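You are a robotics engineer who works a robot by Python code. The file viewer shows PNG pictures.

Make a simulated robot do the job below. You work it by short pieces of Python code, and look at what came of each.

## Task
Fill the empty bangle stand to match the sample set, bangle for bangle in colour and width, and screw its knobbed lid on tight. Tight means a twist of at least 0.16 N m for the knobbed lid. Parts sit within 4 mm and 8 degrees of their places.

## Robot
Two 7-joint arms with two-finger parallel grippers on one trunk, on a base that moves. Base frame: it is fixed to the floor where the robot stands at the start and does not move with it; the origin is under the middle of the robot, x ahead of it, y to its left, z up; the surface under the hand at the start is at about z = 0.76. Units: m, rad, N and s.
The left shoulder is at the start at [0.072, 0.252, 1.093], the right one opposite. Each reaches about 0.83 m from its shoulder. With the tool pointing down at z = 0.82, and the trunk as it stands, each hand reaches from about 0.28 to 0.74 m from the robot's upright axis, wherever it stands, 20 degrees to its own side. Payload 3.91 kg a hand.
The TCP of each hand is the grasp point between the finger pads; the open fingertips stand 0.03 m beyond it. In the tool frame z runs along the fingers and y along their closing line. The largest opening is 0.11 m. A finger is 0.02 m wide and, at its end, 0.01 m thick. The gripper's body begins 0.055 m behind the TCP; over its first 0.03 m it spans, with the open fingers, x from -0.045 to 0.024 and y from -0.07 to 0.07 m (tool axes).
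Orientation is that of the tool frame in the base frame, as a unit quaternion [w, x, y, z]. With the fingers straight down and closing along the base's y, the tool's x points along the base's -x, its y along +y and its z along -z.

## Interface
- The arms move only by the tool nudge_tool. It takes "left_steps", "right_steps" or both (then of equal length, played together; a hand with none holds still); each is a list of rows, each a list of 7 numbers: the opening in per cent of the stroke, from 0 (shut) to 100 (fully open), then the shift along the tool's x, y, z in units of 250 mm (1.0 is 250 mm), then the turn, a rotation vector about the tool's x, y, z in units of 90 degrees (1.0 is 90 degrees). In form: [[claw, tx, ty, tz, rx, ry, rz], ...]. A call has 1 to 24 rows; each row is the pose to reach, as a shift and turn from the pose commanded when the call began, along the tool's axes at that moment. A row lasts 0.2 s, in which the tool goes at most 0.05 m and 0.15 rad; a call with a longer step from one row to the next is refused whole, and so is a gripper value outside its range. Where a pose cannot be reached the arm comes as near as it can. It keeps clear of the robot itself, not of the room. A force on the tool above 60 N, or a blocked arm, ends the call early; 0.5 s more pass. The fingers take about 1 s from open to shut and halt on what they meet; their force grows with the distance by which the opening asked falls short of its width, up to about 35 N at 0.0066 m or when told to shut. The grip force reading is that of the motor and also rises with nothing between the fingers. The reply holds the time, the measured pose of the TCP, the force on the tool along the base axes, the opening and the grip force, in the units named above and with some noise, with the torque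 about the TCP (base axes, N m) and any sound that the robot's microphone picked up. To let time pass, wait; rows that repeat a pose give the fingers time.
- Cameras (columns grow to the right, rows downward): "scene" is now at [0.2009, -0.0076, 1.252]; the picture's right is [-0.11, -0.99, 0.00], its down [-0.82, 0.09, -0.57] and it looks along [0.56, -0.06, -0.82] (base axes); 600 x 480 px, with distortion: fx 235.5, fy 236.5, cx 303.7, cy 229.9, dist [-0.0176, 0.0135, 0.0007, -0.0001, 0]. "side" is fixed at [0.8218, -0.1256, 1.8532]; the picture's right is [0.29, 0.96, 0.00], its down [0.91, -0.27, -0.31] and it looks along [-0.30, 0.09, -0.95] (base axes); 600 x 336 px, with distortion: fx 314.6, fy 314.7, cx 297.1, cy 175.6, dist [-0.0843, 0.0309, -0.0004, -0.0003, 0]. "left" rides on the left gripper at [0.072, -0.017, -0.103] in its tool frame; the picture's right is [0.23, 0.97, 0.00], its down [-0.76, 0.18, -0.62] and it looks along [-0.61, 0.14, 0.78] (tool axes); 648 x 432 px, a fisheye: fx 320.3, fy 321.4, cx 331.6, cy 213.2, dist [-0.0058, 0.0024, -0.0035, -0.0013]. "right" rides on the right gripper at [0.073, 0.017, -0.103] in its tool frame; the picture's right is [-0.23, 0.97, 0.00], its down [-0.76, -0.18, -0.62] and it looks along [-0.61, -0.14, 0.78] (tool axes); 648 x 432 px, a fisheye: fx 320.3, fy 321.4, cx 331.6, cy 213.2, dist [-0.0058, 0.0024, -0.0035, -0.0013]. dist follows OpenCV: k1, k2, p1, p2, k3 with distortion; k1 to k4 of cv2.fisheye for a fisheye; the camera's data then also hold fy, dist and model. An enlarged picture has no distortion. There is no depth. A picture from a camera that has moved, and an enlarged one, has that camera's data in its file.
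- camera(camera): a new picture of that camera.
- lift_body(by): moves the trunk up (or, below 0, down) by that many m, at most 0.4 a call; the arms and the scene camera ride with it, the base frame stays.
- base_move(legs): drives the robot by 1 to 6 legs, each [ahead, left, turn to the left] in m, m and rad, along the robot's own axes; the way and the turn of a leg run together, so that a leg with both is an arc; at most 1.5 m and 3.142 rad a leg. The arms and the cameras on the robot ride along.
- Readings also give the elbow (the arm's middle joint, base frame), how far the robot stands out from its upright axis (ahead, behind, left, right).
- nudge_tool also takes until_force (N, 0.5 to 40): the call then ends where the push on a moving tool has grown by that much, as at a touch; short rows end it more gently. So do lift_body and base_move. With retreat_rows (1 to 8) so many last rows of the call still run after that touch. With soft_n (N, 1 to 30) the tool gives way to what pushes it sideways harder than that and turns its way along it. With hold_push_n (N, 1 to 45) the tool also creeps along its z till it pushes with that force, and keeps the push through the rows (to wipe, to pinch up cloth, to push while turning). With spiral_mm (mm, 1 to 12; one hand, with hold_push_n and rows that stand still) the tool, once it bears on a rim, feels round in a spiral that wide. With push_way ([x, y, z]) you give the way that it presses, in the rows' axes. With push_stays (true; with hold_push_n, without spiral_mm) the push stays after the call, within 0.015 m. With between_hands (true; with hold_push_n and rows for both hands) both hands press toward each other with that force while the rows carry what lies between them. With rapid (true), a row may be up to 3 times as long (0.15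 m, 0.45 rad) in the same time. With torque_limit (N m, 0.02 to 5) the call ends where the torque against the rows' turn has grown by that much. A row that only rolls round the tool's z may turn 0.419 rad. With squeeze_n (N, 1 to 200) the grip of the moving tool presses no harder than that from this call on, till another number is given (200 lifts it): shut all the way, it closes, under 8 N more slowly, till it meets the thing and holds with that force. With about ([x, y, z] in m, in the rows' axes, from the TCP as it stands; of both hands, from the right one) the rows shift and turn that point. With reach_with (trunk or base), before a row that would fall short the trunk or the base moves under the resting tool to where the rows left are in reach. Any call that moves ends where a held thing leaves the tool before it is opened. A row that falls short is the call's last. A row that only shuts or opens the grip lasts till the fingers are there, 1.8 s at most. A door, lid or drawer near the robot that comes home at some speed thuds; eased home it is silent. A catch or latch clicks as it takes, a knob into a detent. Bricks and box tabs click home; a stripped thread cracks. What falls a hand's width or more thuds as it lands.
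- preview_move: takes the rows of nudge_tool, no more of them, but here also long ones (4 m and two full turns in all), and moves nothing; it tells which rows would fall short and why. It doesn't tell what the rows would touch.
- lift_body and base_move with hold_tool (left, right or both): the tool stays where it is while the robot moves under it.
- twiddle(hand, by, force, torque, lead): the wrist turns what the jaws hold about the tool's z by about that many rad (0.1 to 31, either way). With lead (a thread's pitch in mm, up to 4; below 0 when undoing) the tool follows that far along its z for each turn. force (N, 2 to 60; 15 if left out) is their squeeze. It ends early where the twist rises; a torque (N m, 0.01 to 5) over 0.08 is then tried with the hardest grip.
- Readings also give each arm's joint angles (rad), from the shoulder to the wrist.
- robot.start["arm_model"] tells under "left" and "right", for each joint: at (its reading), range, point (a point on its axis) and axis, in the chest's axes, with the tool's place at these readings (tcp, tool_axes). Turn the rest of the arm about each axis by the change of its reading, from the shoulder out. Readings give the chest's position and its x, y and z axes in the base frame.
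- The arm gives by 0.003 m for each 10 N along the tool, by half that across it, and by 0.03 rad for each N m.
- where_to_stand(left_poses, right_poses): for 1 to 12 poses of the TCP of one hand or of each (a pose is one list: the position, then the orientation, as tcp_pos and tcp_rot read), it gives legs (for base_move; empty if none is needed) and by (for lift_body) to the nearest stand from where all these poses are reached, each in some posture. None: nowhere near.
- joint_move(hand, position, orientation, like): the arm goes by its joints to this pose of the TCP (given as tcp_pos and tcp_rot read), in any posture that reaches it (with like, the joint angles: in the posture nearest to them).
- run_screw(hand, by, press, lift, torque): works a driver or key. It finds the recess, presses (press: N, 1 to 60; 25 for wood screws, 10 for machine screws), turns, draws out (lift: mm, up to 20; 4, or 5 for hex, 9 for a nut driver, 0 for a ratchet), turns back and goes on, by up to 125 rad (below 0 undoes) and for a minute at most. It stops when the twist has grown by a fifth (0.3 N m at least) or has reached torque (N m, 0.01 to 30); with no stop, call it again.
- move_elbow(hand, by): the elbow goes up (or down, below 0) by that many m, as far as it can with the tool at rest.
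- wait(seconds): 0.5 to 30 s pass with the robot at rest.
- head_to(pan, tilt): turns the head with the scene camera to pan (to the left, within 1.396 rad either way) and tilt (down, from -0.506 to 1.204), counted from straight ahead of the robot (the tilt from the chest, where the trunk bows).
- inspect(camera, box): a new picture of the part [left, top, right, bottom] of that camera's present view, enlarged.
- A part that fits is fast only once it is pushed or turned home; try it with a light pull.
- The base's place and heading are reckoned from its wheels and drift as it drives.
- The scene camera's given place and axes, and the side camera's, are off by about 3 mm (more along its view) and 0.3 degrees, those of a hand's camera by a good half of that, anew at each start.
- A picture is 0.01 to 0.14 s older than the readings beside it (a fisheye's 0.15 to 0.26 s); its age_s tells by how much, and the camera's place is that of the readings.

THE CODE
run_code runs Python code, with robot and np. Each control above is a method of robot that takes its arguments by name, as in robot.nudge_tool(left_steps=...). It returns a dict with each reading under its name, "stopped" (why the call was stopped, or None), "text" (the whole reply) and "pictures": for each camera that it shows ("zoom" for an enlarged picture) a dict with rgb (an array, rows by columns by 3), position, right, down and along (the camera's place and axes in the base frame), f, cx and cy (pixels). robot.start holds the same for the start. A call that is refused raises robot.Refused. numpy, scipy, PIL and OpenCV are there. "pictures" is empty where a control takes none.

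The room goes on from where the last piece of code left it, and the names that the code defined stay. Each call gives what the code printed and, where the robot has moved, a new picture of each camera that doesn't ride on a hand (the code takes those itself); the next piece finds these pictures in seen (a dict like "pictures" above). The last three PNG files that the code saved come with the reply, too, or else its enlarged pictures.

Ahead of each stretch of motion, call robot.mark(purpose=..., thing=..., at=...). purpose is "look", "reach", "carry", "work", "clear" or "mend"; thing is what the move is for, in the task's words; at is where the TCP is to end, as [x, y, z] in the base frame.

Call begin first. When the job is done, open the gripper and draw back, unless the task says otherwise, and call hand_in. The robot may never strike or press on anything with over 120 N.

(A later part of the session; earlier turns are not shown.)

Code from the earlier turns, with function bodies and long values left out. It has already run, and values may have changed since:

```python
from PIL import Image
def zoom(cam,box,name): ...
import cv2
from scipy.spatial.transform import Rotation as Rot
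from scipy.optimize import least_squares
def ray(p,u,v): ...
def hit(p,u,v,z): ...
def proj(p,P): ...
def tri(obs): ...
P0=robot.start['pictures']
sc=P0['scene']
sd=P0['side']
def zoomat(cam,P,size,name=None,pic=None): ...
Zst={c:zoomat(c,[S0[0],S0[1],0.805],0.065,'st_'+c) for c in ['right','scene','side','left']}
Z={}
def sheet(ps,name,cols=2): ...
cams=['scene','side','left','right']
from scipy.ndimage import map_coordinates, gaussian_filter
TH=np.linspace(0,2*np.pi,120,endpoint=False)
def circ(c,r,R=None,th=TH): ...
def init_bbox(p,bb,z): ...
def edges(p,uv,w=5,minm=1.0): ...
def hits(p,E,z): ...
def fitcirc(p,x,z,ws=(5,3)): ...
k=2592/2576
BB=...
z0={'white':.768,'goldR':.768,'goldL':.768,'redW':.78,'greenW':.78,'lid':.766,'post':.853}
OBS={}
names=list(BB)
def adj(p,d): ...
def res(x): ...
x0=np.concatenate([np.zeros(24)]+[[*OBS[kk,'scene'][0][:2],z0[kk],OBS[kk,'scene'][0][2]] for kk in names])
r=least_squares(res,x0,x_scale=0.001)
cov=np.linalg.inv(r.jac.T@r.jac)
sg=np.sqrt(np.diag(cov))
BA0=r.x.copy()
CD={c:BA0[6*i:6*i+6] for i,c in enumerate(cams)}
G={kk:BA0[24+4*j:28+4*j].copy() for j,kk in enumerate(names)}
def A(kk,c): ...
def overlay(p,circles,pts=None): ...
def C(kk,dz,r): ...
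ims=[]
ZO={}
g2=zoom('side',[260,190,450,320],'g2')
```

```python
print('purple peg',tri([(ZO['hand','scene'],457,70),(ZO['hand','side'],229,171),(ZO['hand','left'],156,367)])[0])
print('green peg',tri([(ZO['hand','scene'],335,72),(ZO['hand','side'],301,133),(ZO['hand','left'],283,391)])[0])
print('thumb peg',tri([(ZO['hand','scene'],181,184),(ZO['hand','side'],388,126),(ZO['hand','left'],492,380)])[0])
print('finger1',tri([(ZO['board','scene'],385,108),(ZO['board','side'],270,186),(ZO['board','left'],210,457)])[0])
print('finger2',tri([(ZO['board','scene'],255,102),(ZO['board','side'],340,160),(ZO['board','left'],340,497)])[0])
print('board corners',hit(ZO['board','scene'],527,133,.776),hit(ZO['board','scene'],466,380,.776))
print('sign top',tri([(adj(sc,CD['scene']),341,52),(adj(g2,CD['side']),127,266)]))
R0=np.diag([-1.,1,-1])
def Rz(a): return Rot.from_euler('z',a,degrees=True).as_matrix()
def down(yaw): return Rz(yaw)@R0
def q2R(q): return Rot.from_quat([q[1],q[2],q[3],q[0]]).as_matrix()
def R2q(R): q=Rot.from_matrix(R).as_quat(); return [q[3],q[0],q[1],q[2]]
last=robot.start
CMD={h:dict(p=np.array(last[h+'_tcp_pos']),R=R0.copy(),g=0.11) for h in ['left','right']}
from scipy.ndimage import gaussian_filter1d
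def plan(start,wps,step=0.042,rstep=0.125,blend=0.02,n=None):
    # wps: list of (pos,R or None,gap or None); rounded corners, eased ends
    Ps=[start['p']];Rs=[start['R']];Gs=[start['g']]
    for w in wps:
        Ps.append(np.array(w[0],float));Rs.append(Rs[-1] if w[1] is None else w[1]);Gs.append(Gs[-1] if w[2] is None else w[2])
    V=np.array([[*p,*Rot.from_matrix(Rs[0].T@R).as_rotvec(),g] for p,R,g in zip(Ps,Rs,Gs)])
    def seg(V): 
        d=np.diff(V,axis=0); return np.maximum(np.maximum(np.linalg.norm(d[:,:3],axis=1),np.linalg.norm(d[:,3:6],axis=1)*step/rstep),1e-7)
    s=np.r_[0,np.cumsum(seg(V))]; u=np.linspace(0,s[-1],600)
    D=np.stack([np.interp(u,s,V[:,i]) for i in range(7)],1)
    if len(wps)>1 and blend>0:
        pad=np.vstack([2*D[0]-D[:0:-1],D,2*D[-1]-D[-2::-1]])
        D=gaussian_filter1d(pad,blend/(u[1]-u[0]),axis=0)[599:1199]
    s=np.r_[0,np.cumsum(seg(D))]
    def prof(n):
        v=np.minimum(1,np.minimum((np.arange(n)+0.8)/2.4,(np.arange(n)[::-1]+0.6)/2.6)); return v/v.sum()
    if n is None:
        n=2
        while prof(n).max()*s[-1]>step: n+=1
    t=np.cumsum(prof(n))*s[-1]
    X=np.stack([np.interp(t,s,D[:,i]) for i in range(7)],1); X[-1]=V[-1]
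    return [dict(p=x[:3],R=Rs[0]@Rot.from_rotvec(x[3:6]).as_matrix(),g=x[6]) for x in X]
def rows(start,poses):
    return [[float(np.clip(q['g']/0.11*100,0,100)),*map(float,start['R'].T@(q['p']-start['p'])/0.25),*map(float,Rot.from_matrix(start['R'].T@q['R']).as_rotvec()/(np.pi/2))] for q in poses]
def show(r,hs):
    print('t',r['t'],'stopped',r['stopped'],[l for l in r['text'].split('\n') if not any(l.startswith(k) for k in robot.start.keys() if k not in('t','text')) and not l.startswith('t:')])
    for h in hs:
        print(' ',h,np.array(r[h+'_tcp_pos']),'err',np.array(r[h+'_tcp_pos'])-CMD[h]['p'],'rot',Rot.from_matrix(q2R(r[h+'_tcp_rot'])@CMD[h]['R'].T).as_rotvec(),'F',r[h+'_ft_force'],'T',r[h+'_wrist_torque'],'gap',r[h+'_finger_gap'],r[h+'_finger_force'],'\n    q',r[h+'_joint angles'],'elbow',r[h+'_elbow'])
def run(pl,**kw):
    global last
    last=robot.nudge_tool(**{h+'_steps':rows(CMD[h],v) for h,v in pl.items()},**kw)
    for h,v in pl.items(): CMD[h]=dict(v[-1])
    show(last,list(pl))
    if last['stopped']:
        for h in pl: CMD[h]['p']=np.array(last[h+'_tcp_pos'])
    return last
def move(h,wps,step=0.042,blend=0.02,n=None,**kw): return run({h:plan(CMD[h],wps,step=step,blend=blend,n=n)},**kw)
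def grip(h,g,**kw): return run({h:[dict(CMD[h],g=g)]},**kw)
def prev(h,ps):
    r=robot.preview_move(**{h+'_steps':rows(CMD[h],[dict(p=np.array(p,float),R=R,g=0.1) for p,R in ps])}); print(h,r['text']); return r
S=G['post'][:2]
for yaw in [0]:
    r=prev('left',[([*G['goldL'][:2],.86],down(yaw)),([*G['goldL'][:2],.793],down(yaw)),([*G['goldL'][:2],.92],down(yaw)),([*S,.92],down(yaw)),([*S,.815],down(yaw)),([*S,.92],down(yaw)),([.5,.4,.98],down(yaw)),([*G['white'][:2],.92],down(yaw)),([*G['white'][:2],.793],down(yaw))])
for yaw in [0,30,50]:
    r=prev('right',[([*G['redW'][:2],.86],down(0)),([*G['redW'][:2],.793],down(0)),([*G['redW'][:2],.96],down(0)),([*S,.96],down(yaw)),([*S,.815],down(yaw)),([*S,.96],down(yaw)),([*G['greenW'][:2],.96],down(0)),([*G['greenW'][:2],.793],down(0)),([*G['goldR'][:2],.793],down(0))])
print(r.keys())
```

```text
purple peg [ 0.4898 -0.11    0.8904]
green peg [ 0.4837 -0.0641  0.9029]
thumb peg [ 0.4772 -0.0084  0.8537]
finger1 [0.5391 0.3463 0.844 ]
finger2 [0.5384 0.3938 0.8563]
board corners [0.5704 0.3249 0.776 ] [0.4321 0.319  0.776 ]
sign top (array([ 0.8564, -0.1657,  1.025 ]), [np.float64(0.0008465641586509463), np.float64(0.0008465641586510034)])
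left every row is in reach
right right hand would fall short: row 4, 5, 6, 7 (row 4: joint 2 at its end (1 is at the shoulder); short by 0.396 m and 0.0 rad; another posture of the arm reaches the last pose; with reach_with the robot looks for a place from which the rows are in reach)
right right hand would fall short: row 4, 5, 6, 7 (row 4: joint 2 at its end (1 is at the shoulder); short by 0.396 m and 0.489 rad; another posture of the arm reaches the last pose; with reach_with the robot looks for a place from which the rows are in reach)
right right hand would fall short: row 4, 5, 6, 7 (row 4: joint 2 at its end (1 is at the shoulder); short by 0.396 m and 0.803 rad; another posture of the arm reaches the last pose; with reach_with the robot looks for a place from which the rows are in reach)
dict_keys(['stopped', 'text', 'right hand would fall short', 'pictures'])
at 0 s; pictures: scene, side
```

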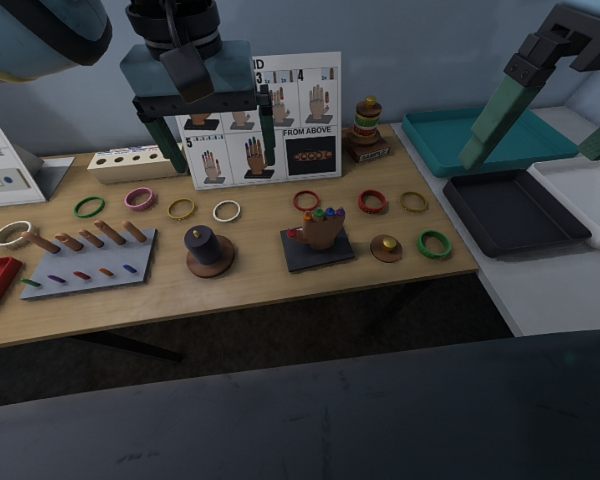

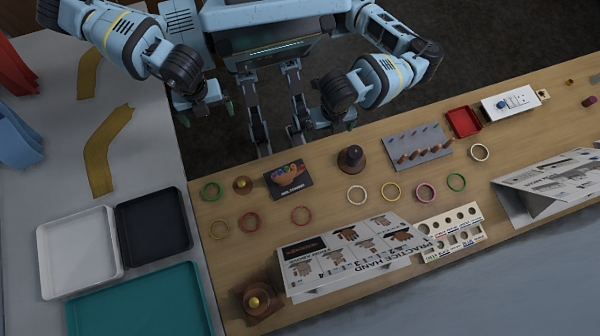

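```python
AM=robot.start['arm_model']
def fk(h,q,rd=None,allp=False):
    rd=rd or last; m=AM[h]; R=np.eye(3); t=np.zeros(3); pts=[]
    for i in range(7):
        a=np.array(m['axis'][i]); p=np.array(m['point'][i]); pts.append(R@p+t)
        Ri=Rot.from_rotvec(a/np.linalg.norm(a)*(q[i]-m['at'][i])).as_matrix()
        t=R@(p-Ri@p)+t; R=R@Ri
    Cx=np.array(rd['chest axes']).T; c=np.array(rd['chest position'])
    P=Cx@(R@np.array(m['tcp'])+t)+c; RR=Cx@R@np.array(m['tool_axes']).T
    return (P,RR,np.array(pts)@Cx.T+c) if allp else (P,RR)
for h in AM: print(fk(h,last[h+'_joint angles'],allp=True))
def ik(h,p,R,q0,w=0.003,rd=None):
    rg=np.array(AM[h]['range']); q0=np.clip(q0,rg[:,0]+1e-3,rg[:,1]-1e-3)
    def f(q):
        P,RR=fk(h,q,rd); return np.r_[P-p,0.3*Rot.from_matrix(RR@R.T).as_rotvec(),w*(q-q0)]
    r=least_squares(f,q0,bounds=(rg[:,0],rg[:,1])); return r.x,np.linalg.norm(r.fun[:6])
rng=np.random.default_rng(0)
def sols(h,p,R,n=30):
    rg=np.array(AM[h]['range']);out=[]
    for i in range(n):
        q,e=ik(h,np.array(p),R,rng.uniform(rg[:,0],rg[:,1]),w=0.0005)
        if e<0.001: out.append((np.min(np.minimum(q-rg[:,0],rg[:,1]-q)),q))
    out.sort(key=lambda a:-a[0]); return out
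for nm,p,R in [('red',[*G['redW'][:2],.87],down(0)),('stand',[*S,.96],down(30)),('standlow',[*S,.815],down(30))]:
    print(nm)
    for m,q in sols('right',p,R)[:8]: print('  ',round(m,2),np.round(q,2),fk('right',q,allp=True)[2][3])
```

```text
(array([0.4704, 0.0734, 1.061 ]), array([[-0.9999, -0.0015,  0.0003],
       [-0.0014,  1.    , -0.0009],
       [-0.0003, -0.0009, -0.9999]]), array([[0.0725, 0.1816, 1.0928],
       [0.0725, 0.2516, 1.0928],
       [0.1632, 0.2903, 1.1084],
       [0.3845, 0.3539, 1.1545],
       [0.4313, 0.2693, 1.1894],
       [0.4703, 0.0735, 1.251 ],
       [0.4703, 0.0735, 1.196 ]]))
(array([ 0.3616, -0.2376,  1.1279]), array([[-1.    ,  0.0002, -0.    ],
       [ 0.0002,  1.    ,  0.0004],
       [ 0.    ,  0.0004, -1.    ]]), array([[ 0.0725, -0.1824,  1.0928],
       [ 0.0725, -0.2524,  1.0928],
       [ 0.0872, -0.3183,  1.1664],
       [ 0.1469, -0.4577,  1.3457],
       [ 0.2271, -0.3938,  1.3523],
       [ 0.3616, -0.2377,  1.3179],
       [ 0.3616, -0.2376,  1.2629]]))
red
   0.62 [ 2.19  0.62 -1.82  1.42 -1.47  1.39 -2.36] [ 0.3604 -0.4209  1.1116]
   0.59 [ 2.16  0.62 -1.77  1.42 -1.49  1.41 -2.35] [ 0.3601 -0.422   1.1053]
   0.25 [ 1.78  0.59 -1.16  1.42 -1.87  1.75 -2.39] [ 0.3539 -0.4139  1.013 ]
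   0.08 [ 1.6   0.49 -0.84  1.42  1.03 -1.93  0.67] [ 0.3498 -0.3888  0.9657]
   0.05 [-1.06  2.51  1.5   1.42  1.57 -1.49  0.79] [ 0.3589 -0.4242  1.0854]
   0.0 [-0.83  2.56  1.12  1.42 -1.34  1.28 -2.38] [ 0.3619 -0.412   1.1418]
   0.0 [ 1.54  0.43 -0.71  1.42  0.92 -2.    0.61] [ 0.3479 -0.3734  0.9474]
   0.0 [ 1.54  0.43 -0.71  1.42  0.91 -2.01  0.61] [ 0.3478 -0.3728  0.9467]
stand
   0.04 [ 2.25 -0.36 -1.58  0.93 -1.42  1.6  -2.37] [ 0.3698 -0.1063  1.1365]
   0.04 [ 2.27 -0.36 -1.62  0.94 -1.38  1.58 -2.37] [ 0.3689 -0.1062  1.1418]
   0.03 [ 2.16 -0.37 -1.45  0.93  1.56 -1.68  0.78] [ 0.3715 -0.1052  1.1159]
   0.03 [ 2.15 -0.37 -1.43  0.93  1.54 -1.69  0.78] [ 0.3716 -0.1049  1.1129]
   0.03 [ 2.37 -0.38 -1.78  0.94 -1.18  1.48 -2.4 ] [ 0.362  -0.103   1.1668]
   0.02 [ 2.41 -0.39 -1.85  0.93  2.04 -1.44  0.72] [ 0.358  -0.1005  1.1766]
   0.0 [ 2.01 -0.4  -1.21  0.93  1.26 -1.84  0.76] [ 0.3676 -0.0966  1.0779]
   0.0 [ 2.01 -0.4  -1.21  0.93  1.26 -1.84  0.76] [ 0.3676 -0.0966  1.0779]
standlow
   0.0 [ 1.69 -0.4  -1.25  0.9  -2.16  1.69 -2.46] [ 0.3477 -0.0964  0.9854]
   0.0 [ 2.08 -0.4  -1.9   0.9  -1.38  1.31 -2.38] [ 0.3675 -0.0963  1.078 ]
   0.0 [ 2.08 -0.4  -1.9   0.9  -1.38  1.31 -2.38] [ 0.3675 -0.0963  1.078 ]
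   0.0 [ 1.69 -0.4  -1.25  0.9   0.97 -1.69  0.68] [ 0.3475 -0.0962  0.985 ]
   0.0 [ 1.69 -0.4  -1.24  0.9   0.97 -1.69  0.68] [ 0.3474 -0.0962  0.9849]
   0.0 [ 1.69 -0.4  -1.24  0.9   0.97 -1.69  0.68] [ 0.3474 -0.0962  0.9849]
   0.0 [ 1.69 -0.4  -1.24  0.9   0.97 -1.69  0.68] [ 0.3474 -0.0962  0.9849]
   0.0 [ 1.69 -0.4  -1.24  0.9   0.97 -1.69  0.68] [ 0.3474 -0.0962  0.9849]
at 0 s; pictures: none, as the robot has not moved
```

```python
g2=zoom('side',[200,30,480,190],'g2'); Image.fromarray(np.clip((g2['rgb']/255.)**0.6*255,0,255).astype(np.uint8)).save('g2.png')
g1=zoom('scene',[0,250,500,420],'g1'); Image.fromarray(np.clip((g1['rgb']/255.)**0.5*255,0,255).astype(np.uint8)).save('g1.png')
def tilt(yaw,t): return Rz(yaw)@Rot.from_euler('y',-t,degrees=True).as_matrix()@R0
print(tilt(-25,55))
for dy in [0.08,0.12,0.16]:
    print('dy',dy); o=np.array([0,dy,0])
    q=np.array([2.1,.7,-1.7,1.4,1.65,-1.4,.78])
    for nm,p,R in [('red',[*G['redW'][:2],.793],down(0)),('goldR',[*G['goldR'][:2],.793],down(0)),('green',[*G['greenW'][:2],.793],down(0)),('stand',[*S,.96],down(0)),('standlow',[*S,.815],down(0))]:
        qq,e=ik('right',p-o,R,q); print('  R',nm,np.round(qq,2),round(e,4))
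    q=np.array(last['left_joint angles'])
    for nm,p,R in [('gold',[*G['goldL'][:2],.793],down(0)),('white',[*G['white'][:2],.793],down(0)),('standlow',[*S,.815],down(0)),('park',[.48,.46,.98],down(0)),('hold',[S[0]-.04,S[1]+.02,.797],tilt(-25,55))]:
        qq,e=ik('left',p-o,R,q); print('  L',nm,np.round(qq,2),round(e,4),fk('left',qq,allp=True)[2][3]+o)
o=np.array([0,.12,0]); qa=np.array(last['right_joint angles']); qb,e=ik('right',np.array([*G['redW'][:2],.90])-o,down(0),np.array([2.1,.7,-1.7,1.4,1.65,-1.4,.78]))
for s in np.linspace(0,1,9):
    P,RR,pts=fk('right',qa+(qb-qa)*s,allp=True); print(P+o,RR[:,2],pts[3]+o)
```

```text
[[-0.5198  0.4226  0.7424]
 [ 0.2424  0.9063 -0.3462]
 [-0.8192  0.     -0.5736]]
dy 0.08
  R red [ 2.01  0.74 -1.76  1.35  1.56 -1.31  0.62] 0.0
  R goldR [ 2.    0.9  -1.76  1.25  1.6  -1.3   0.35] 0.0
  R green [ 2.02  1.28 -1.81  1.88  1.45 -1.28  0.62] 0.0
  R stand [ 2.28 -0.08 -1.63  1.32  1.76 -1.55  1.39] 0.0
  R standlow [ 2.02 -0.1  -1.74  1.29  1.54 -1.39  1.4 ] 0.0
  L gold [ 1.9   0.44 -1.57  1.12 -1.7   1.42 -2.45] 0.0001 [0.3803 0.4467 1.0322]
  L white [ 1.91  0.22 -1.59  1.11 -1.71  1.43 -2.24] 0.0001 [0.3978 0.3744 1.0295]
  L standlow [ 1.89  0.51 -1.58  1.81 -1.77  1.51 -1.84] 0.0 [0.3707 0.4687 1.0299]
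  L park [ 2.12  1.17 -1.36  1.85 -1.5   1.79 -2.46] 0.0 [0.2291 0.6266 1.1022]
  L hold [ 0.46  0.37 -0.37  2.35 -2.86  1.16 -3.  ] 0.0236 [0.0775 0.4406 0.777 ]
dy 0.12
  R red [ 2.01  0.8  -1.76  1.32  1.57 -1.3   0.52] 0.0
  R goldR [ 1.99  0.93 -1.75  1.16  1.62 -1.3   0.23] 0.0
  R green [ 2.02  1.33 -1.81  1.81  1.47 -1.27  0.5 ] 0.0
  R stand [ 2.29  0.04 -1.63  1.45  1.76 -1.54  1.4 ] 0.0
  R standlow [ 2.02  0.03 -1.75  1.43  1.52 -1.39  1.42] 0.0
  L gold [ 1.91  0.36 -1.57  1.08 -1.7   1.43 -2.4 ] 0.0001 [0.389  0.4593 1.0314]
  L white [ 1.91  0.11 -1.6   1.01 -1.7   1.43 -2.23] 0.0001 [0.4006 0.3771 1.0297]
  L standlow [ 1.9   0.4  -1.58  1.74 -1.77  1.51 -1.8 ] 0.0 [0.3842 0.4736 1.0287]
  L park [ 2.11  1.1  -1.36  1.89 -1.49  1.79 -2.34] 0.0 [0.2501 0.6545 1.1021]
  L hold [ 0.51  0.31 -0.44  2.31 -2.86  1.18 -3.  ] 0.0421 [0.0951 0.4625 0.772 ]
dy 0.16
  R red [ 2.    0.85 -1.76  1.27  1.59 -1.3   0.42] 0.0
  R goldR [ 1.98  0.94 -1.74  1.05  1.64 -1.31  0.11] 0.0001
  R green [ 2.01  1.37 -1.8   1.72  1.5  -1.26  0.37] 0.0
  R stand [ 2.29  0.16 -1.64  1.57  1.76 -1.53  1.4 ] 0.0
  R standlow [ 2.03  0.15 -1.75  1.55  1.5  -1.38  1.42] 0.0
  L gold [ 1.91  0.26 -1.58  1.03 -1.7   1.43 -2.37] 0.0001 [0.3959 0.4684 1.031 ]
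  L white [ 1.91 -0.02 -1.61  0.87 -1.69  1.43 -2.24] 0.0001 [0.3988 0.3753 1.0305]
  L standlow [ 1.9   0.29 -1.59  1.66 -1.76  1.51 -1.76] 0.0 [0.3939 0.4767 1.0287]
  L park [ 2.11  1.01 -1.35  1.92 -1.48  1.79 -2.23] 0.0 [0.273  0.6787 1.1021]
  L hold [ 2.46 -0.09 -2.57  2.25 -2.86  1.24 -0.58] 0.0281 [0.3898 0.3655 1.1867]
[ 0.3616 -0.1176  1.1279] [-0.      0.0004 -1.    ] [ 0.1469 -0.3377  1.3457]
[ 0.3872 -0.2165  1.1471] [ 0.1391  0.117  -0.9833] [ 0.0934 -0.39    1.3045]
[ 0.3965 -0.3035  1.1292] [ 0.2312  0.2272 -0.946 ] [ 0.0627 -0.4303  1.2438]
[ 0.409  -0.3577  1.078 ] [ 0.2646  0.3328 -0.9051] [ 0.0612 -0.4559  1.1755]
[ 0.4354 -0.3693  1.0116] [ 0.2367  0.4211 -0.8756] [ 0.089  -0.4655  1.1137]
[ 0.4739 -0.3432  0.9507] [ 0.1577  0.4625 -0.8725] [ 0.14   -0.4589  1.0706]
[ 0.5159 -0.2964  0.9084] [ 0.0584  0.4198 -0.9057] [ 0.2034 -0.4374  1.0545]
[ 0.556  -0.2517  0.8899] [-0.0106  0.2654 -0.9641] [ 0.2665 -0.4033  1.0681]
[ 0.5957 -0.2278  0.9   ] [ 0.  0. -1.] [ 0.3171 -0.3595  1.1081]
at 0 s; pictures: g2.png, g1.png
```

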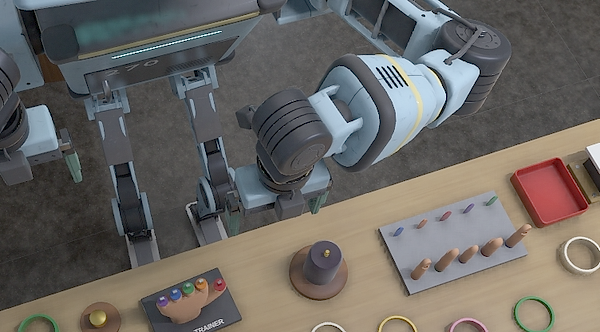

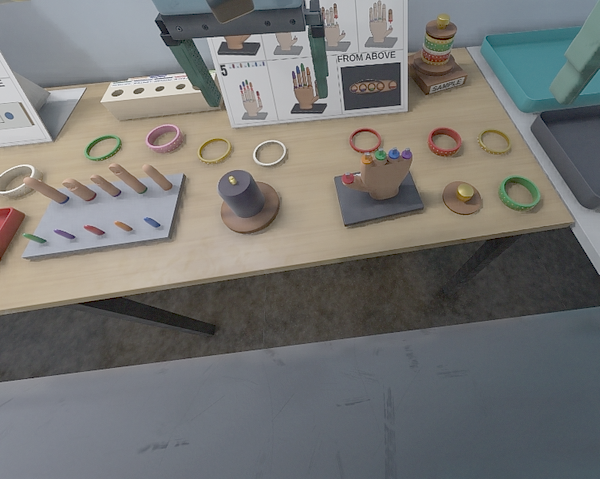

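```python
def best(h,p,R,sign):
    out=[(m,q) for m,q in sols(h,p,R,n=24) if q[5]*sign>0]
    return out[0] if out else None
for dy in [0.08,0.12]:
    o=np.array([0,dy,0])
    for yaw in [-30,-42,-55]:
        R=tilt(yaw,62); tip=np.array([*S,0.786])-0.02*Rz(yaw)[:,0]; p=tip-0.03*R[:,2]
        for sg_ in [1,-1]:
            b=best('left',p-o,R,sg_)
            print(dy,yaw,sg_,None if b is None else (round(b[0],2),np.round(b[1],2),fk('left',b[1],allp=True)[2][3]+o))
zl=zoom('left',[100,100,330,260],'g1')
Rl=q2R(last['left_tcp_rot']); pl_=np.array(last['left_tcp_pos'])
def toolplane(p,u,v,y):
    o=Rl.T@(p['position']-pl_); d=Rl.T@ray(p,u,v); return o+d*(y-o[1])/d[1]
print(toolplane(Z['goldL','left'],430,98,.055),toolplane(Z['goldL','left'],299,342,.055),toolplane(Z['goldL','left'],428,647,.055))
```

```text
0.08 -30 1 (np.float64(0.0), array([-0.91,  2.56,  0.56,  2.34,  2.76,  1.17, -0.96]), array([0.3607, 0.5003, 1.1042]))
0.08 -30 -1 (np.float64(0.17), array([ 1.99,  0.8 , -2.28,  2.34, -0.34, -1.06,  1.87]), array([0.3174, 0.554 , 1.0454]))
0.08 -42 1 (np.float64(0.15), array([ 2.13,  0.85, -2.42,  2.28,  2.64,  0.75, -1.19]), array([0.3073, 0.5688, 1.0778]))
0.08 -42 -1 (np.float64(0.23), array([ 1.93,  0.96, -2.17,  2.28, -0.38, -0.68,  1.71]), array([0.2776, 0.5902, 1.0408]))
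0.08 -55 1 (np.float64(0.34), array([ 0.45,  0.13,  0.  ,  2.17, -2.21,  1.31,  2.38]), array([0.0775, 0.3763, 0.7617]))
0.08 -55 -1 (np.float64(0.34), array([ 1.96,  1.02, -2.14,  2.17, -0.47, -0.3 ,  1.7 ]), array([0.2632, 0.6027, 1.0503]))
0.12 -30 1 (np.float64(0.0), array([-1.07,  2.57,  0.78,  2.31,  2.86,  1.2 , -1.14]), array([0.3622, 0.5353, 1.0624]))
0.12 -30 -1 (np.float64(0.2), array([ 1.19,  0.8 , -1.39,  2.31, -0.17, -1.02,  1.18]), array([0.2326, 0.5907, 0.8978]))
0.12 -42 1 (np.float64(0.11), array([ 2.16,  0.66, -2.45,  2.27,  2.7 ,  0.89, -1.11]), array([0.3486, 0.5598, 1.0877]))
0.12 -42 -1 (np.float64(0.24), array([ 1.78,  0.87, -1.99,  2.27, -0.26, -0.76,  1.56]), array([0.2927, 0.6082, 1.0081]))
0.12 -55 1 (np.float64(0.34), array([ 0.52,  0.36, -0.28,  2.18, -2.27,  1.06,  2.65]), array([0.0977, 0.4799, 0.7777]))
0.12 -55 -1 (np.float64(0.34), array([ 1.96,  0.9 , -2.14,  2.18, -0.38, -0.42,  1.67]), array([0.2956, 0.6158, 1.0454]))
[0.0119 0.055  0.0297] [-0.0075  0.055   0.0298] [-0.0078  0.055  -0.0002]
at 0 s; pictures: g1.png
```

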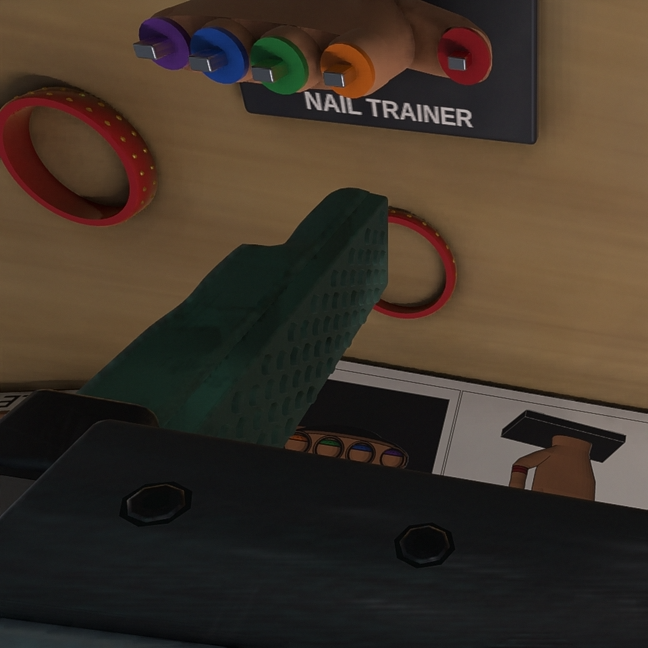

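```python
RD0=robot.start
robot.mark(purpose='reach',thing='empty bangle stand',at=[0.4705,0.174,1.061])
last=robot.base_move(legs=[[0,0.10,0]]); print(last['text'])
for h in CMD: CMD[h]['p']=np.array(last[h+'_tcp_pos']); CMD[h]['R']=q2R(last[h+'_tcp_rot'])
ZF={};ims=[]
for h in ['left','right']:
    for s in [-1,1]:
        ZF[h,s]=zoomat(h,CMD[h]['p']+CMD[h]['R']@[0,s*.055,.03],0.016); ims.append(np.clip((ZF[h,s]['rgb']/255.)**0.5*255,0,255).astype(np.uint8))
RDF=last
sheet(ims,'fing',2)
print(robot.camera(camera='left').keys())
```

```text
t: 1.9
left_tcp_pos: [0.4709, 0.173, 1.0616]
left_tcp_rot: [0.0, -0.001, 1.0, 0.0]
left_ft_force: [1.1, 0.3, 1.3]
left_wrist_torque: [-0.03, -0.01, 0.01]
left_finger_gap: 0.1099
left_finger_force: 0.1
left_joint angles: [2.269, 0.398, -1.306, 1.719, -1.358, 1.869, -1.766]
left_elbow: [0.3827, 0.451, 1.1572]
right_tcp_pos: [0.3616, -0.1365, 1.1287]
right_tcp_rot: [0.0, -0.001, 1.0, 0.001]
right_ft_force: [0.6, -0.4, 0.7]
right_wrist_torque: [0.03, 0.02, -0.02]
right_finger_gap: 0.1102
right_finger_force: 0.1
right_joint angles: [0.33, 2.421, 0.682, 2.117, 2.454, -1.405, 0.86]
right_elbow: [0.1448, -0.3591, 1.3458]
trunk travel left (down, up): [-0.357, 0.157]
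robot x, y, heading: [0.0004, 0.0992, -0.001]
stands out: [0.514, 0.304, 0.422, 0.535]
chest position: [0.0554, 0.1007, 1.1036]
chest axes: [[0.8638, 0.0006, -0.5038], [-0.0009, 1.0, -0.0004], [0.5038, 0.0008, 0.8638]]
head pan, tilt: [-0.106, 0.967]
fing 648 648
dict_keys(['stopped', 'text', 'taken', 'pictures'])
at 2 s; pictures: scene, side, fing.png
```

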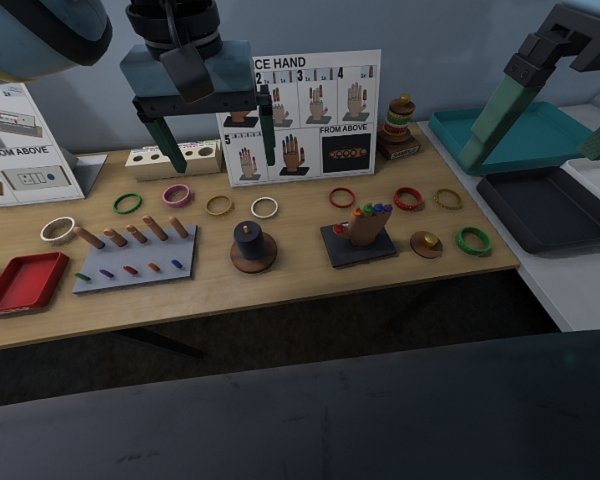

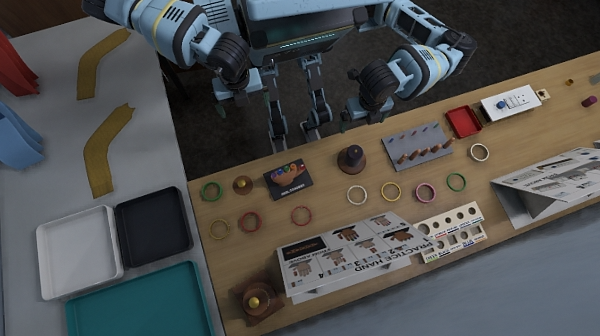

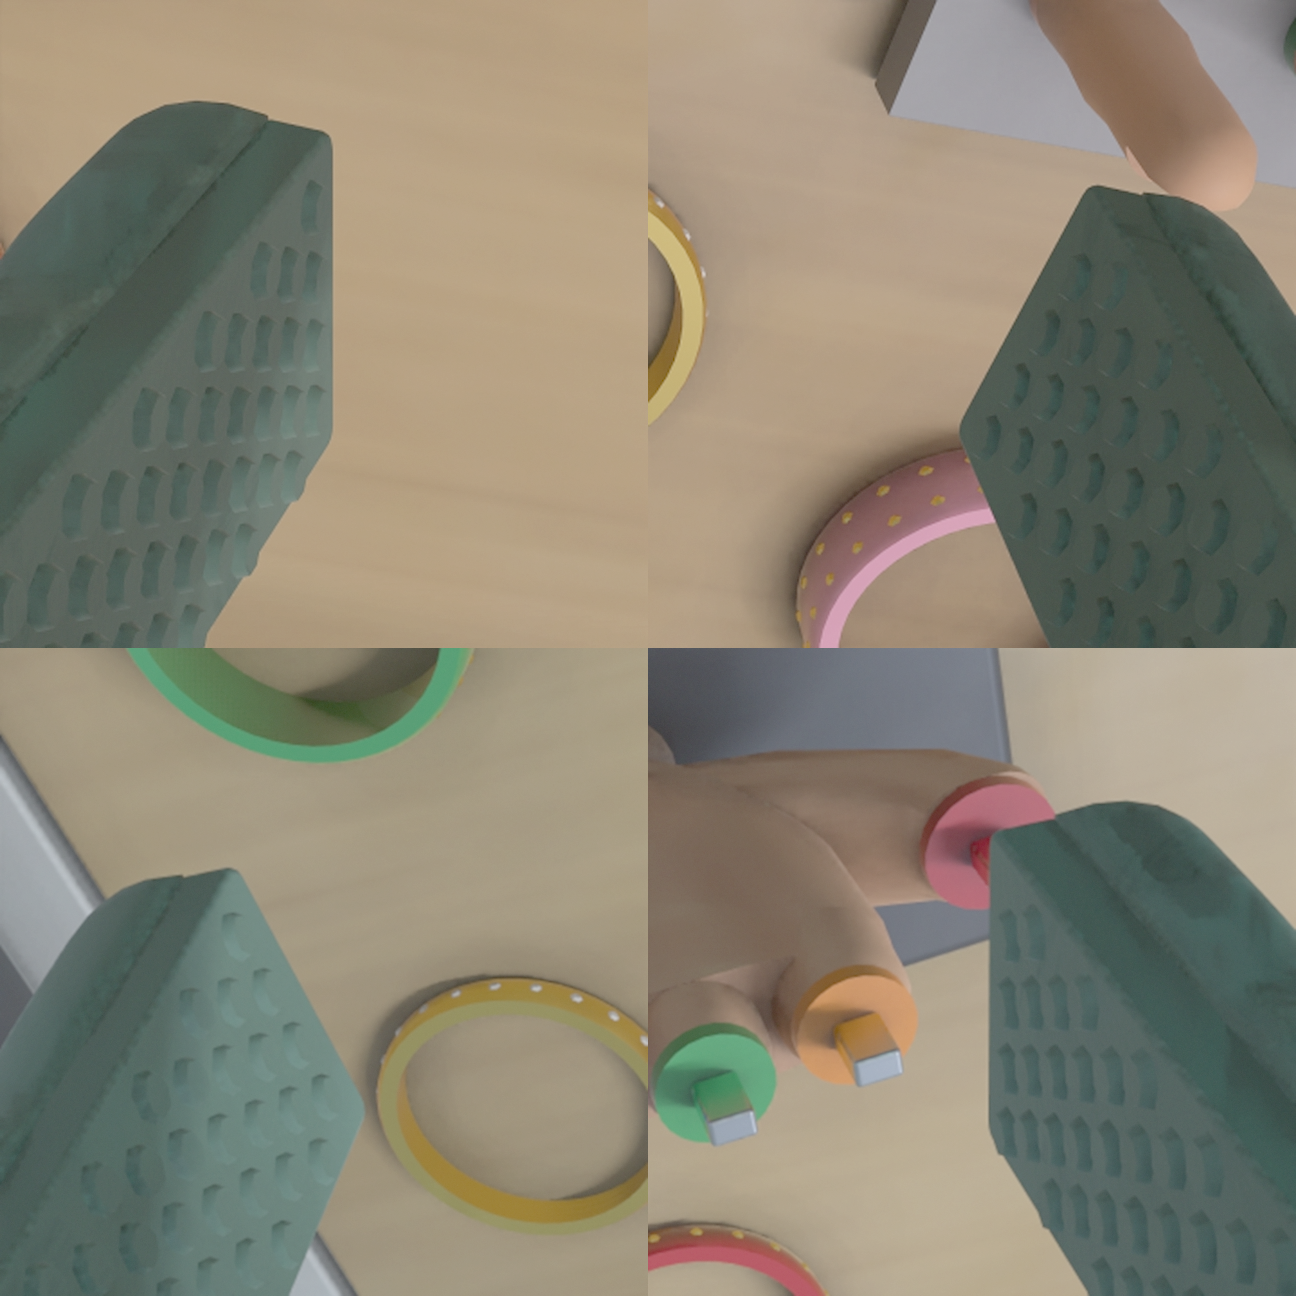

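```python
FC={('left',-1):[(333,134),(333,440)],('left',1):[(443,183),(310,430)],('right',-1):[(236,218),(367,464)],('right',1):[(342,185),(341,487)]}
for (h,s),v in FC.items():
    Rl=q2R(RDF[h+'_tcp_rot']); pl_=np.array(RDF[h+'_tcp_pos'])
    print(h,s,[toolplane(ZF[h,s],*u,s*.055) for u in v],Rl.T@(ZF[h,s]['position']-pl_))
def Rc(p): return np.stack([p['right'],p['down'],p['along']],1)
def adjc(p,d):
    M=Rc(p); return adj(p,np.r_[M@d[:3],M@d[3:]])
CE={c:np.r_[Rc(P0[c]).T@CD[c][:3],Rc(P0[c]).T@CD[c][3:]] for c in cams}
SHOTS=[dict(cam=c,ep=0,obs=[(kk,Z[kk,c],OBS[kk,c][1][::5]) for kk in names if (kk,c) in OBS]) for c in cams]
def search(p,c,rs,rng_=0.006,st=0.0004):
    im=gaussian_filter(np.sqrt(p['rgb'].astype(float))*16,(1.5,1.5,0)); gy,gx=np.gradient(im,axis=(0,1))
    best=(-1,None); th=TH[::2]; H,W=im.shape[:2]
    ns=[]
    for r_ in rs:
        uv=proj(p,circ(c,r_,th=th)); t=np.roll(uv,-1,0)-np.roll(uv,1,0); t/=np.linalg.norm(t,axis=1)[:,None]; ns.append(np.stack([t[:,1],-t[:,0]],1))
    for dx in np.arange(-rng_,rng_+1e-9,st):
        for dy in np.arange(-rng_,rng_+1e-9,st):
            sc_=0
            for r_,n in zip(rs,ns):
                uv=np.round(proj(p,circ(np.array(c)+[dx,dy,0],r_,th=th))).astype(int); u=np.clip(uv[:,0],0,W-1); v=np.clip(uv[:,1],0,H-1)
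                sc_+=np.minimum(np.linalg.norm(gx[v,u]*n[:,:1]+gy[v,u]*n[:,1:],axis=1),6).sum()
            if sc_>best[0]: best=(sc_,np.array(c)+[dx,dy,0])
    return best[1]
def shoot(c,ks,rng_=0.006,add=True,minn=50):
    pic=robot.camera(camera=c)['pictures'][c]; sh=dict(cam=c,ep=1,obs=[]); ims=[]
    for kk in ks:
        g=G[kk]
        try:
            z=zoomat(c,g[:3],g[3]*1.6,pic=pic); p=adjc(z,CE[c])
            c0=search(p,g[:3],[g[3]] if kk in('post','lid') else [g[3],g[3]+0.0039],rng_)
            x,E,s,n=fitcirc(p,[c0[0],c0[1],g[3]],g[2],ws=(6,3))
        except Exception as e: print(c,kk,'failed',repr(e)[:80]); continue
        print(c,kk,'d mm',np.round((x-g[[0,1,3]])*1000,2),'sd',round(s*1000,2),n)
        ims.append(overlay(p,[([x[0],x[1],g[2]],x[2])]))
        if n>=minn: sh['obs'].append((kk,z,E[::5]))
    if add and sh['obs']: SHOTS.append(sh)
    return ims
HT={'white':.01,'goldL':.01,'goldR':.01,'redW':.02,'greenW':.02}
def solve():
    global TZ
    n0=24+4+4*len(names)+1
    def res(x):
        out=[]
        for i,c in enumerate(cams):
            d=x[6*i:6*i+6]; s=1 if i<2 else .6
            out+=[d[:3]/(np.array([.0025,.0025,.004])*s),d[3:]/(0.0052*s)]
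        e=x[24:28]; out.append(e/[.003,.003,.0007,.004]); Re=Rot.from_rotvec([0,0,e[3]]).as_matrix()
        Y={kk:x[28+4*j:32+4*j] for j,kk in enumerate(names)}; tz=x[n0-1]
        out.append([(Y[kk][2]-hh-tz)/0.0005 for kk,hh in HT.items()])
        out.append([(Y[kk][3]-.031)/0.0004 for kk in HT])
        for (h,s),v in FC.items():
            p=adjc(ZF[h,s],x[6*cams.index(h):][:6]); Rl=q2R(RDF[h+'_tcp_rot'])
            for u,xx in zip(v,[.01,-.01]):
                X=np.array(RDF[h+'_tcp_pos'])+Rl@[xx,s*.055,.03]
                out.append(np.cross(X-p['position'],ray(p,*u))/0.0008)
        for i,sh in enumerate(SHOTS):
            nz=x[n0+6*i:][:6]; out+=[nz[:3]/0.0004,nz[3:]/0.001]
            d=x[6*cams.index(sh['cam']):][:6]+nz
            for kk,z,E in sh['obs']:
                y=Y[kk]; c=y[:3] if sh['ep'] else Re@y[:3]+e[:3]
                Q=hits(adjc(z,d),E,c[2]); out.append((np.linalg.norm(Q[:,:2]-c[:2],axis=1)-y[3])/0.0003)
        return np.concatenate(out)
    x0=np.concatenate([CE[c] for c in cams]+[np.zeros(4)]+[G[kk] for kk in names]+[[.761],np.zeros(6*len(SHOTS))])
    r=least_squares(res,x0,x_scale=0.001,loss='soft_l1',f_scale=2,max_nfev=8); sg=np.sqrt(np.diag(np.linalg.inv(r.jac.T@r.jac)))
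    for i,c in enumerate(cams): CE[c]=r.x[6*i:6*i+6]; print(c,CE[c])
    print('epoch',r.x[24:28]); TZ=r.x[n0-1]; print('table',TZ,sg[n0-1],'rms',np.std(r.fun))
    for j,kk in enumerate(names): G[kk]=r.x[28+4*j:32+4*j].copy(); print(kk,G[kk],sg[28+4*j:32+4*j])
    print('last shot noise',r.x[-6:])
ims=shoot('scene',names)+shoot('left',['post','white','goldL','lid'])+shoot('right',names)
solve()
```

```text
left -1 [array([ 0.0134, -0.055 ,  0.0297]), array([-0.0059, -0.055 ,  0.0294])] [ 0.0741 -0.0163 -0.1032]
left 1 [array([0.0145, 0.055 , 0.0262]), array([-0.0046,  0.055 ,  0.0263])] [ 0.0741 -0.0163 -0.1032]
right -1 [array([ 0.011 , -0.055 ,  0.0272]), array([-0.0084, -0.055 ,  0.027 ])] [ 0.0737  0.0178 -0.1034]
right 1 [array([0.0126, 0.055 , 0.0242]), array([-0.0062,  0.055 ,  0.024 ])] [ 0.0737  0.0178 -0.1034]
scene white d mm [ 0.55  1.83 -0.02] sd 0.04 120
scene redW d mm [0.39 1.84 0.02] sd 0.07 120
scene goldR d mm [0.36 1.75 0.  ] sd 0.04 120
scene greenW d mm [0.46 1.68 0.03] sd 0.05 120
scene goldL d mm [ 0.5   1.86 -0.02] sd 0.04 120
scene lid d mm [0.37 1.81 0.05] sd 0.13 110
scene post d mm [ 0.55  2.01 -0.04] sd 0.05 118
left post d mm [-0.21  3.48 -0.04] sd 0.03 116
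left white d mm [-0.36  3.38 -0.05] sd 0.03 120
left goldL d mm [-0.71  3.3  -0.07] sd 0.03 120
left lid d mm [0.09 2.46 0.24] sd 0.14 81
right white d mm [-0.21  3.48 -0.06] sd 0.08 72
right redW d mm [-0.31  3.29  0.04] sd 0.06 120
right goldR d mm [-0.37  3.04  0.05] sd 0.05 119
right greenW d mm [-0.51  3.22  0.07] sd 0.04 120
right goldL d mm [-0.24  3.33 -0.04] sd 0.04 120
right lid d mm [-0.4   3.39  0.04] sd 0.14 114
right post d mm [-0.07  3.81 -0.01] sd 0.04 119
scene [-0.0014  0.0011  0.0024 -0.0042 -0.0039  0.0068]
side [-0.0005 -0.0016  0.      0.0007 -0.0038 -0.0009]
left [-0.0018  0.0009  0.      0.0019 -0.0001 -0.0048]
right [-0.0013 -0.0001 -0.0001  0.0004 -0.0014  0.0025]
epoch [ 0.0001 -0.0009 -0.0003 -0.0003]
table 0.761149102025808 0.0015417391608005386 rms 0.7383203143191871
white [0.6103 0.1559 0.772  0.0308] [0.0011 0.0009 0.0015 0.0001]
redW [ 0.5958 -0.2275  0.7822  0.0308] [0.001  0.001  0.0015 0.0001]
goldR [ 0.5887 -0.3418  0.7709  0.0309] [0.0011 0.0012 0.0015 0.0001]
greenW [ 0.4506 -0.3355  0.7818  0.0309] [0.0009 0.0012 0.0015 0.0001]
goldL [0.6336 0.2779 0.7722 0.0308] [0.0012 0.0012 0.0015 0.0001]
lid [ 0.4569 -0.2253  0.768   0.0368] [0.0009 0.0009 0.0015 0.0001]
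post [0.4809 0.1821 0.8547 0.0259] [0.0008 0.0009 0.0013 0.0001]
last shot noise [-0.0012  0.0003  0.0002 -0.0003 -0.0006 -0.0003]
at 2 s; pictures: 090_zoom.png, 091_zoom.png, 092_zoom.png
```

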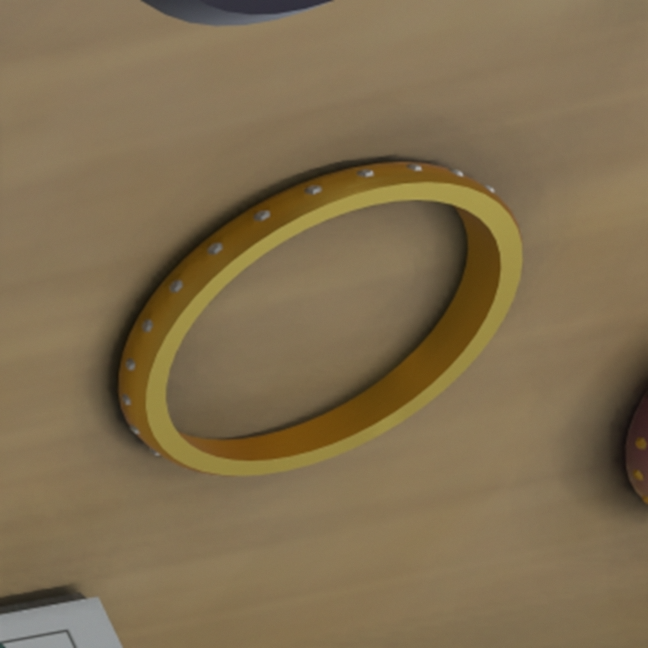

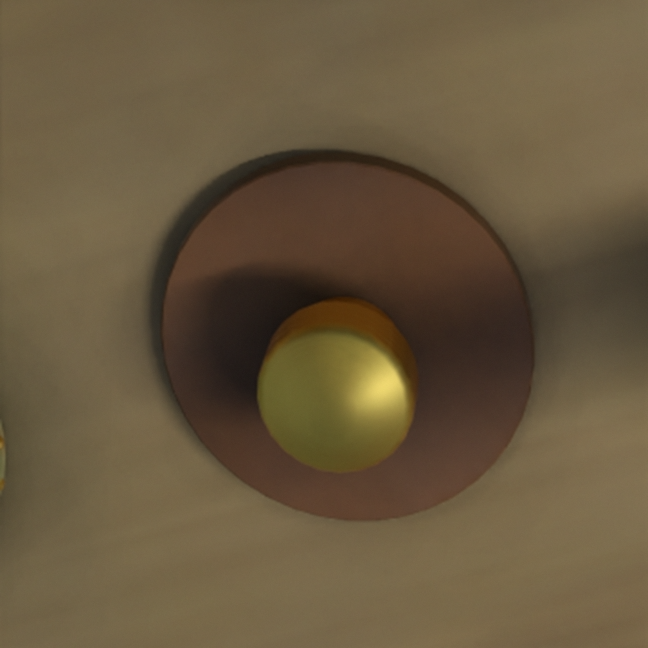

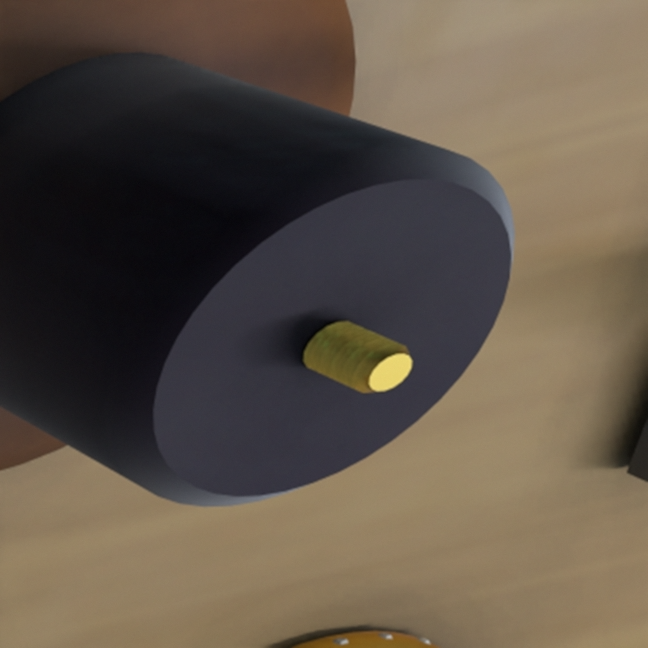

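```python
for c in ['left','right','scene']:
    print(c,'start',P0[c]['position'],P0[c]['along'],'zoom0',Z['white',c]['position'],Z['post',c]['position'])
    for i in range(3):
        r=robot.camera(camera=c); p=r['pictures'][c]; print('  ',p['position'],p['along'],p['right'],r['text'][:100])
    print('  shots',[ (sh['obs'][0][1]['position'],sh['obs'][-1][1]['position']) for sh in SHOTS if sh['cam']==c and sh['ep']])
print([ZF[k]['position'] for k in ZF])
print(RD0['left_tcp_pos'],RD0['left_tcp_rot'],RD0['left_joint angles'])
```

```text
left start [0.3967 0.0557 1.1648] [ 0.6086  0.1414 -0.7808] zoom0 [0.3967 0.0557 1.1648] [0.3967 0.0557 1.1648]
   [0.3968 0.1566 1.1648] [ 0.6073  0.1417 -0.7818] [-0.2282  0.9736 -0.0008] taken
   [0.3968 0.1566 1.1648] [ 0.6073  0.1417 -0.7818] [-0.2282  0.9736 -0.0008] taken
   [0.3968 0.1566 1.1648] [ 0.6073  0.1417 -0.7818] [-0.2282  0.9736 -0.0008] taken
  shots [(array([0.3968, 0.1566, 1.1648]), array([0.3968, 0.1566, 1.1648]))]
right start [ 0.2877 -0.2204  1.2316] [ 0.6082 -0.1412 -0.7811] zoom0 [ 0.2877 -0.2204  1.2316] [ 0.2877 -0.2204  1.2316]
   [ 0.2879 -0.1191  1.2321] [ 0.6075 -0.1417 -0.7816] [ 0.2261  0.9741 -0.0007] taken
   [ 0.2879 -0.1191  1.2321] [ 0.6075 -0.1417 -0.7816] [ 0.2261  0.9741 -0.0007] taken
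   [ 0.2879 -0.1191  1.2321] [ 0.6075 -0.1417 -0.7816] [ 0.2261  0.9741 -0.0007] taken
  shots [(array([ 0.2879, -0.1191,  1.2321]), array([ 0.2879, -0.1191,  1.2321]))]
scene start [ 0.2009 -0.0076  1.252 ] [ 0.5643 -0.0604 -0.8234] zoom0 [ 0.2009 -0.0076  1.252 ] [ 0.2009 -0.0076  1.252 ]
   [0.2015 0.0927 1.252 ] [ 0.5643 -0.0602 -0.8233] [-0.1054 -0.9944  0.0004] taken
   [0.2015 0.0927 1.252 ] [ 0.5643 -0.0602 -0.8233] [-0.1054 -0.9944  0.0004] taken
   [0.2015 0.0927 1.252 ] [ 0.5643 -0.0602 -0.8233] [-0.1054 -0.9944  0.0004] taken
  shots [(array([0.2015, 0.0927, 1.252 ]), array([0.2015, 0.0927, 1.252 ]))]
[array([0.3968, 0.1566, 1.1648]), array([0.3968, 0.1566, 1.1648]), array([ 0.2879, -0.1191,  1.2321]), array([ 0.2879, -0.1191,  1.2321])]
[0.4705, 0.0743, 1.0614] [0.0, -0.001, 1.0, 0.0] [2.269, 0.398, -1.306, 1.719, -1.358, 1.869, -1.766]
at 2 s; pictures: none, as the robot has not moved
```

```python
CMD['left'].update(p=np.array([0.4707,0.1740,1.0614]),R=down(0.1)); CMD['right'].update(p=np.array([0.3615,-0.137,1.1286]),R=down(0.1))
g=G['goldL']
robot.mark(purpose='reach',thing='narrow gold bangle',at=[g[0],g[1],0.794])
move('left',[([g[0]-.01,g[1]-.006,0.93],down(0),0.094),([g[0],g[1],0.835],None,None)])
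ims=shoot('left',['goldL'])
pic=robot.camera(camera='left')['pictures']['left']
print(q2R(last['left_tcp_rot']).T@(pic['position']-last['left_tcp_pos']), last['chest position'])
sheet(ims+[pic['rgb']],'a')
```

```text
t 4.3 stopped None ["left joints allow a turn about the tool's z of: [0.524, -5.411]"]
  left [0.634  0.2762 0.835 ] err [ 0.0004 -0.0017  0.    ] rot [-0.002 -0.002  0.002] F [-0.5, 0.9, 0.0] T [0.02, -0.01, 0.0] gap 0.0953 0.0 
    q [1.991, 0.419, -1.602, 1.154, -1.63, 1.459, -2.403] elbow [0.3868, 0.4607, 1.0597]
left goldL d mm [ 0.08 -0.9  -0.31] sd 0.05 120
[ 0.0748 -0.0175 -0.1028] [0.0553, 0.1005, 1.1039]
a 648 648
at 4 s; pictures: scene, side, a.png
```

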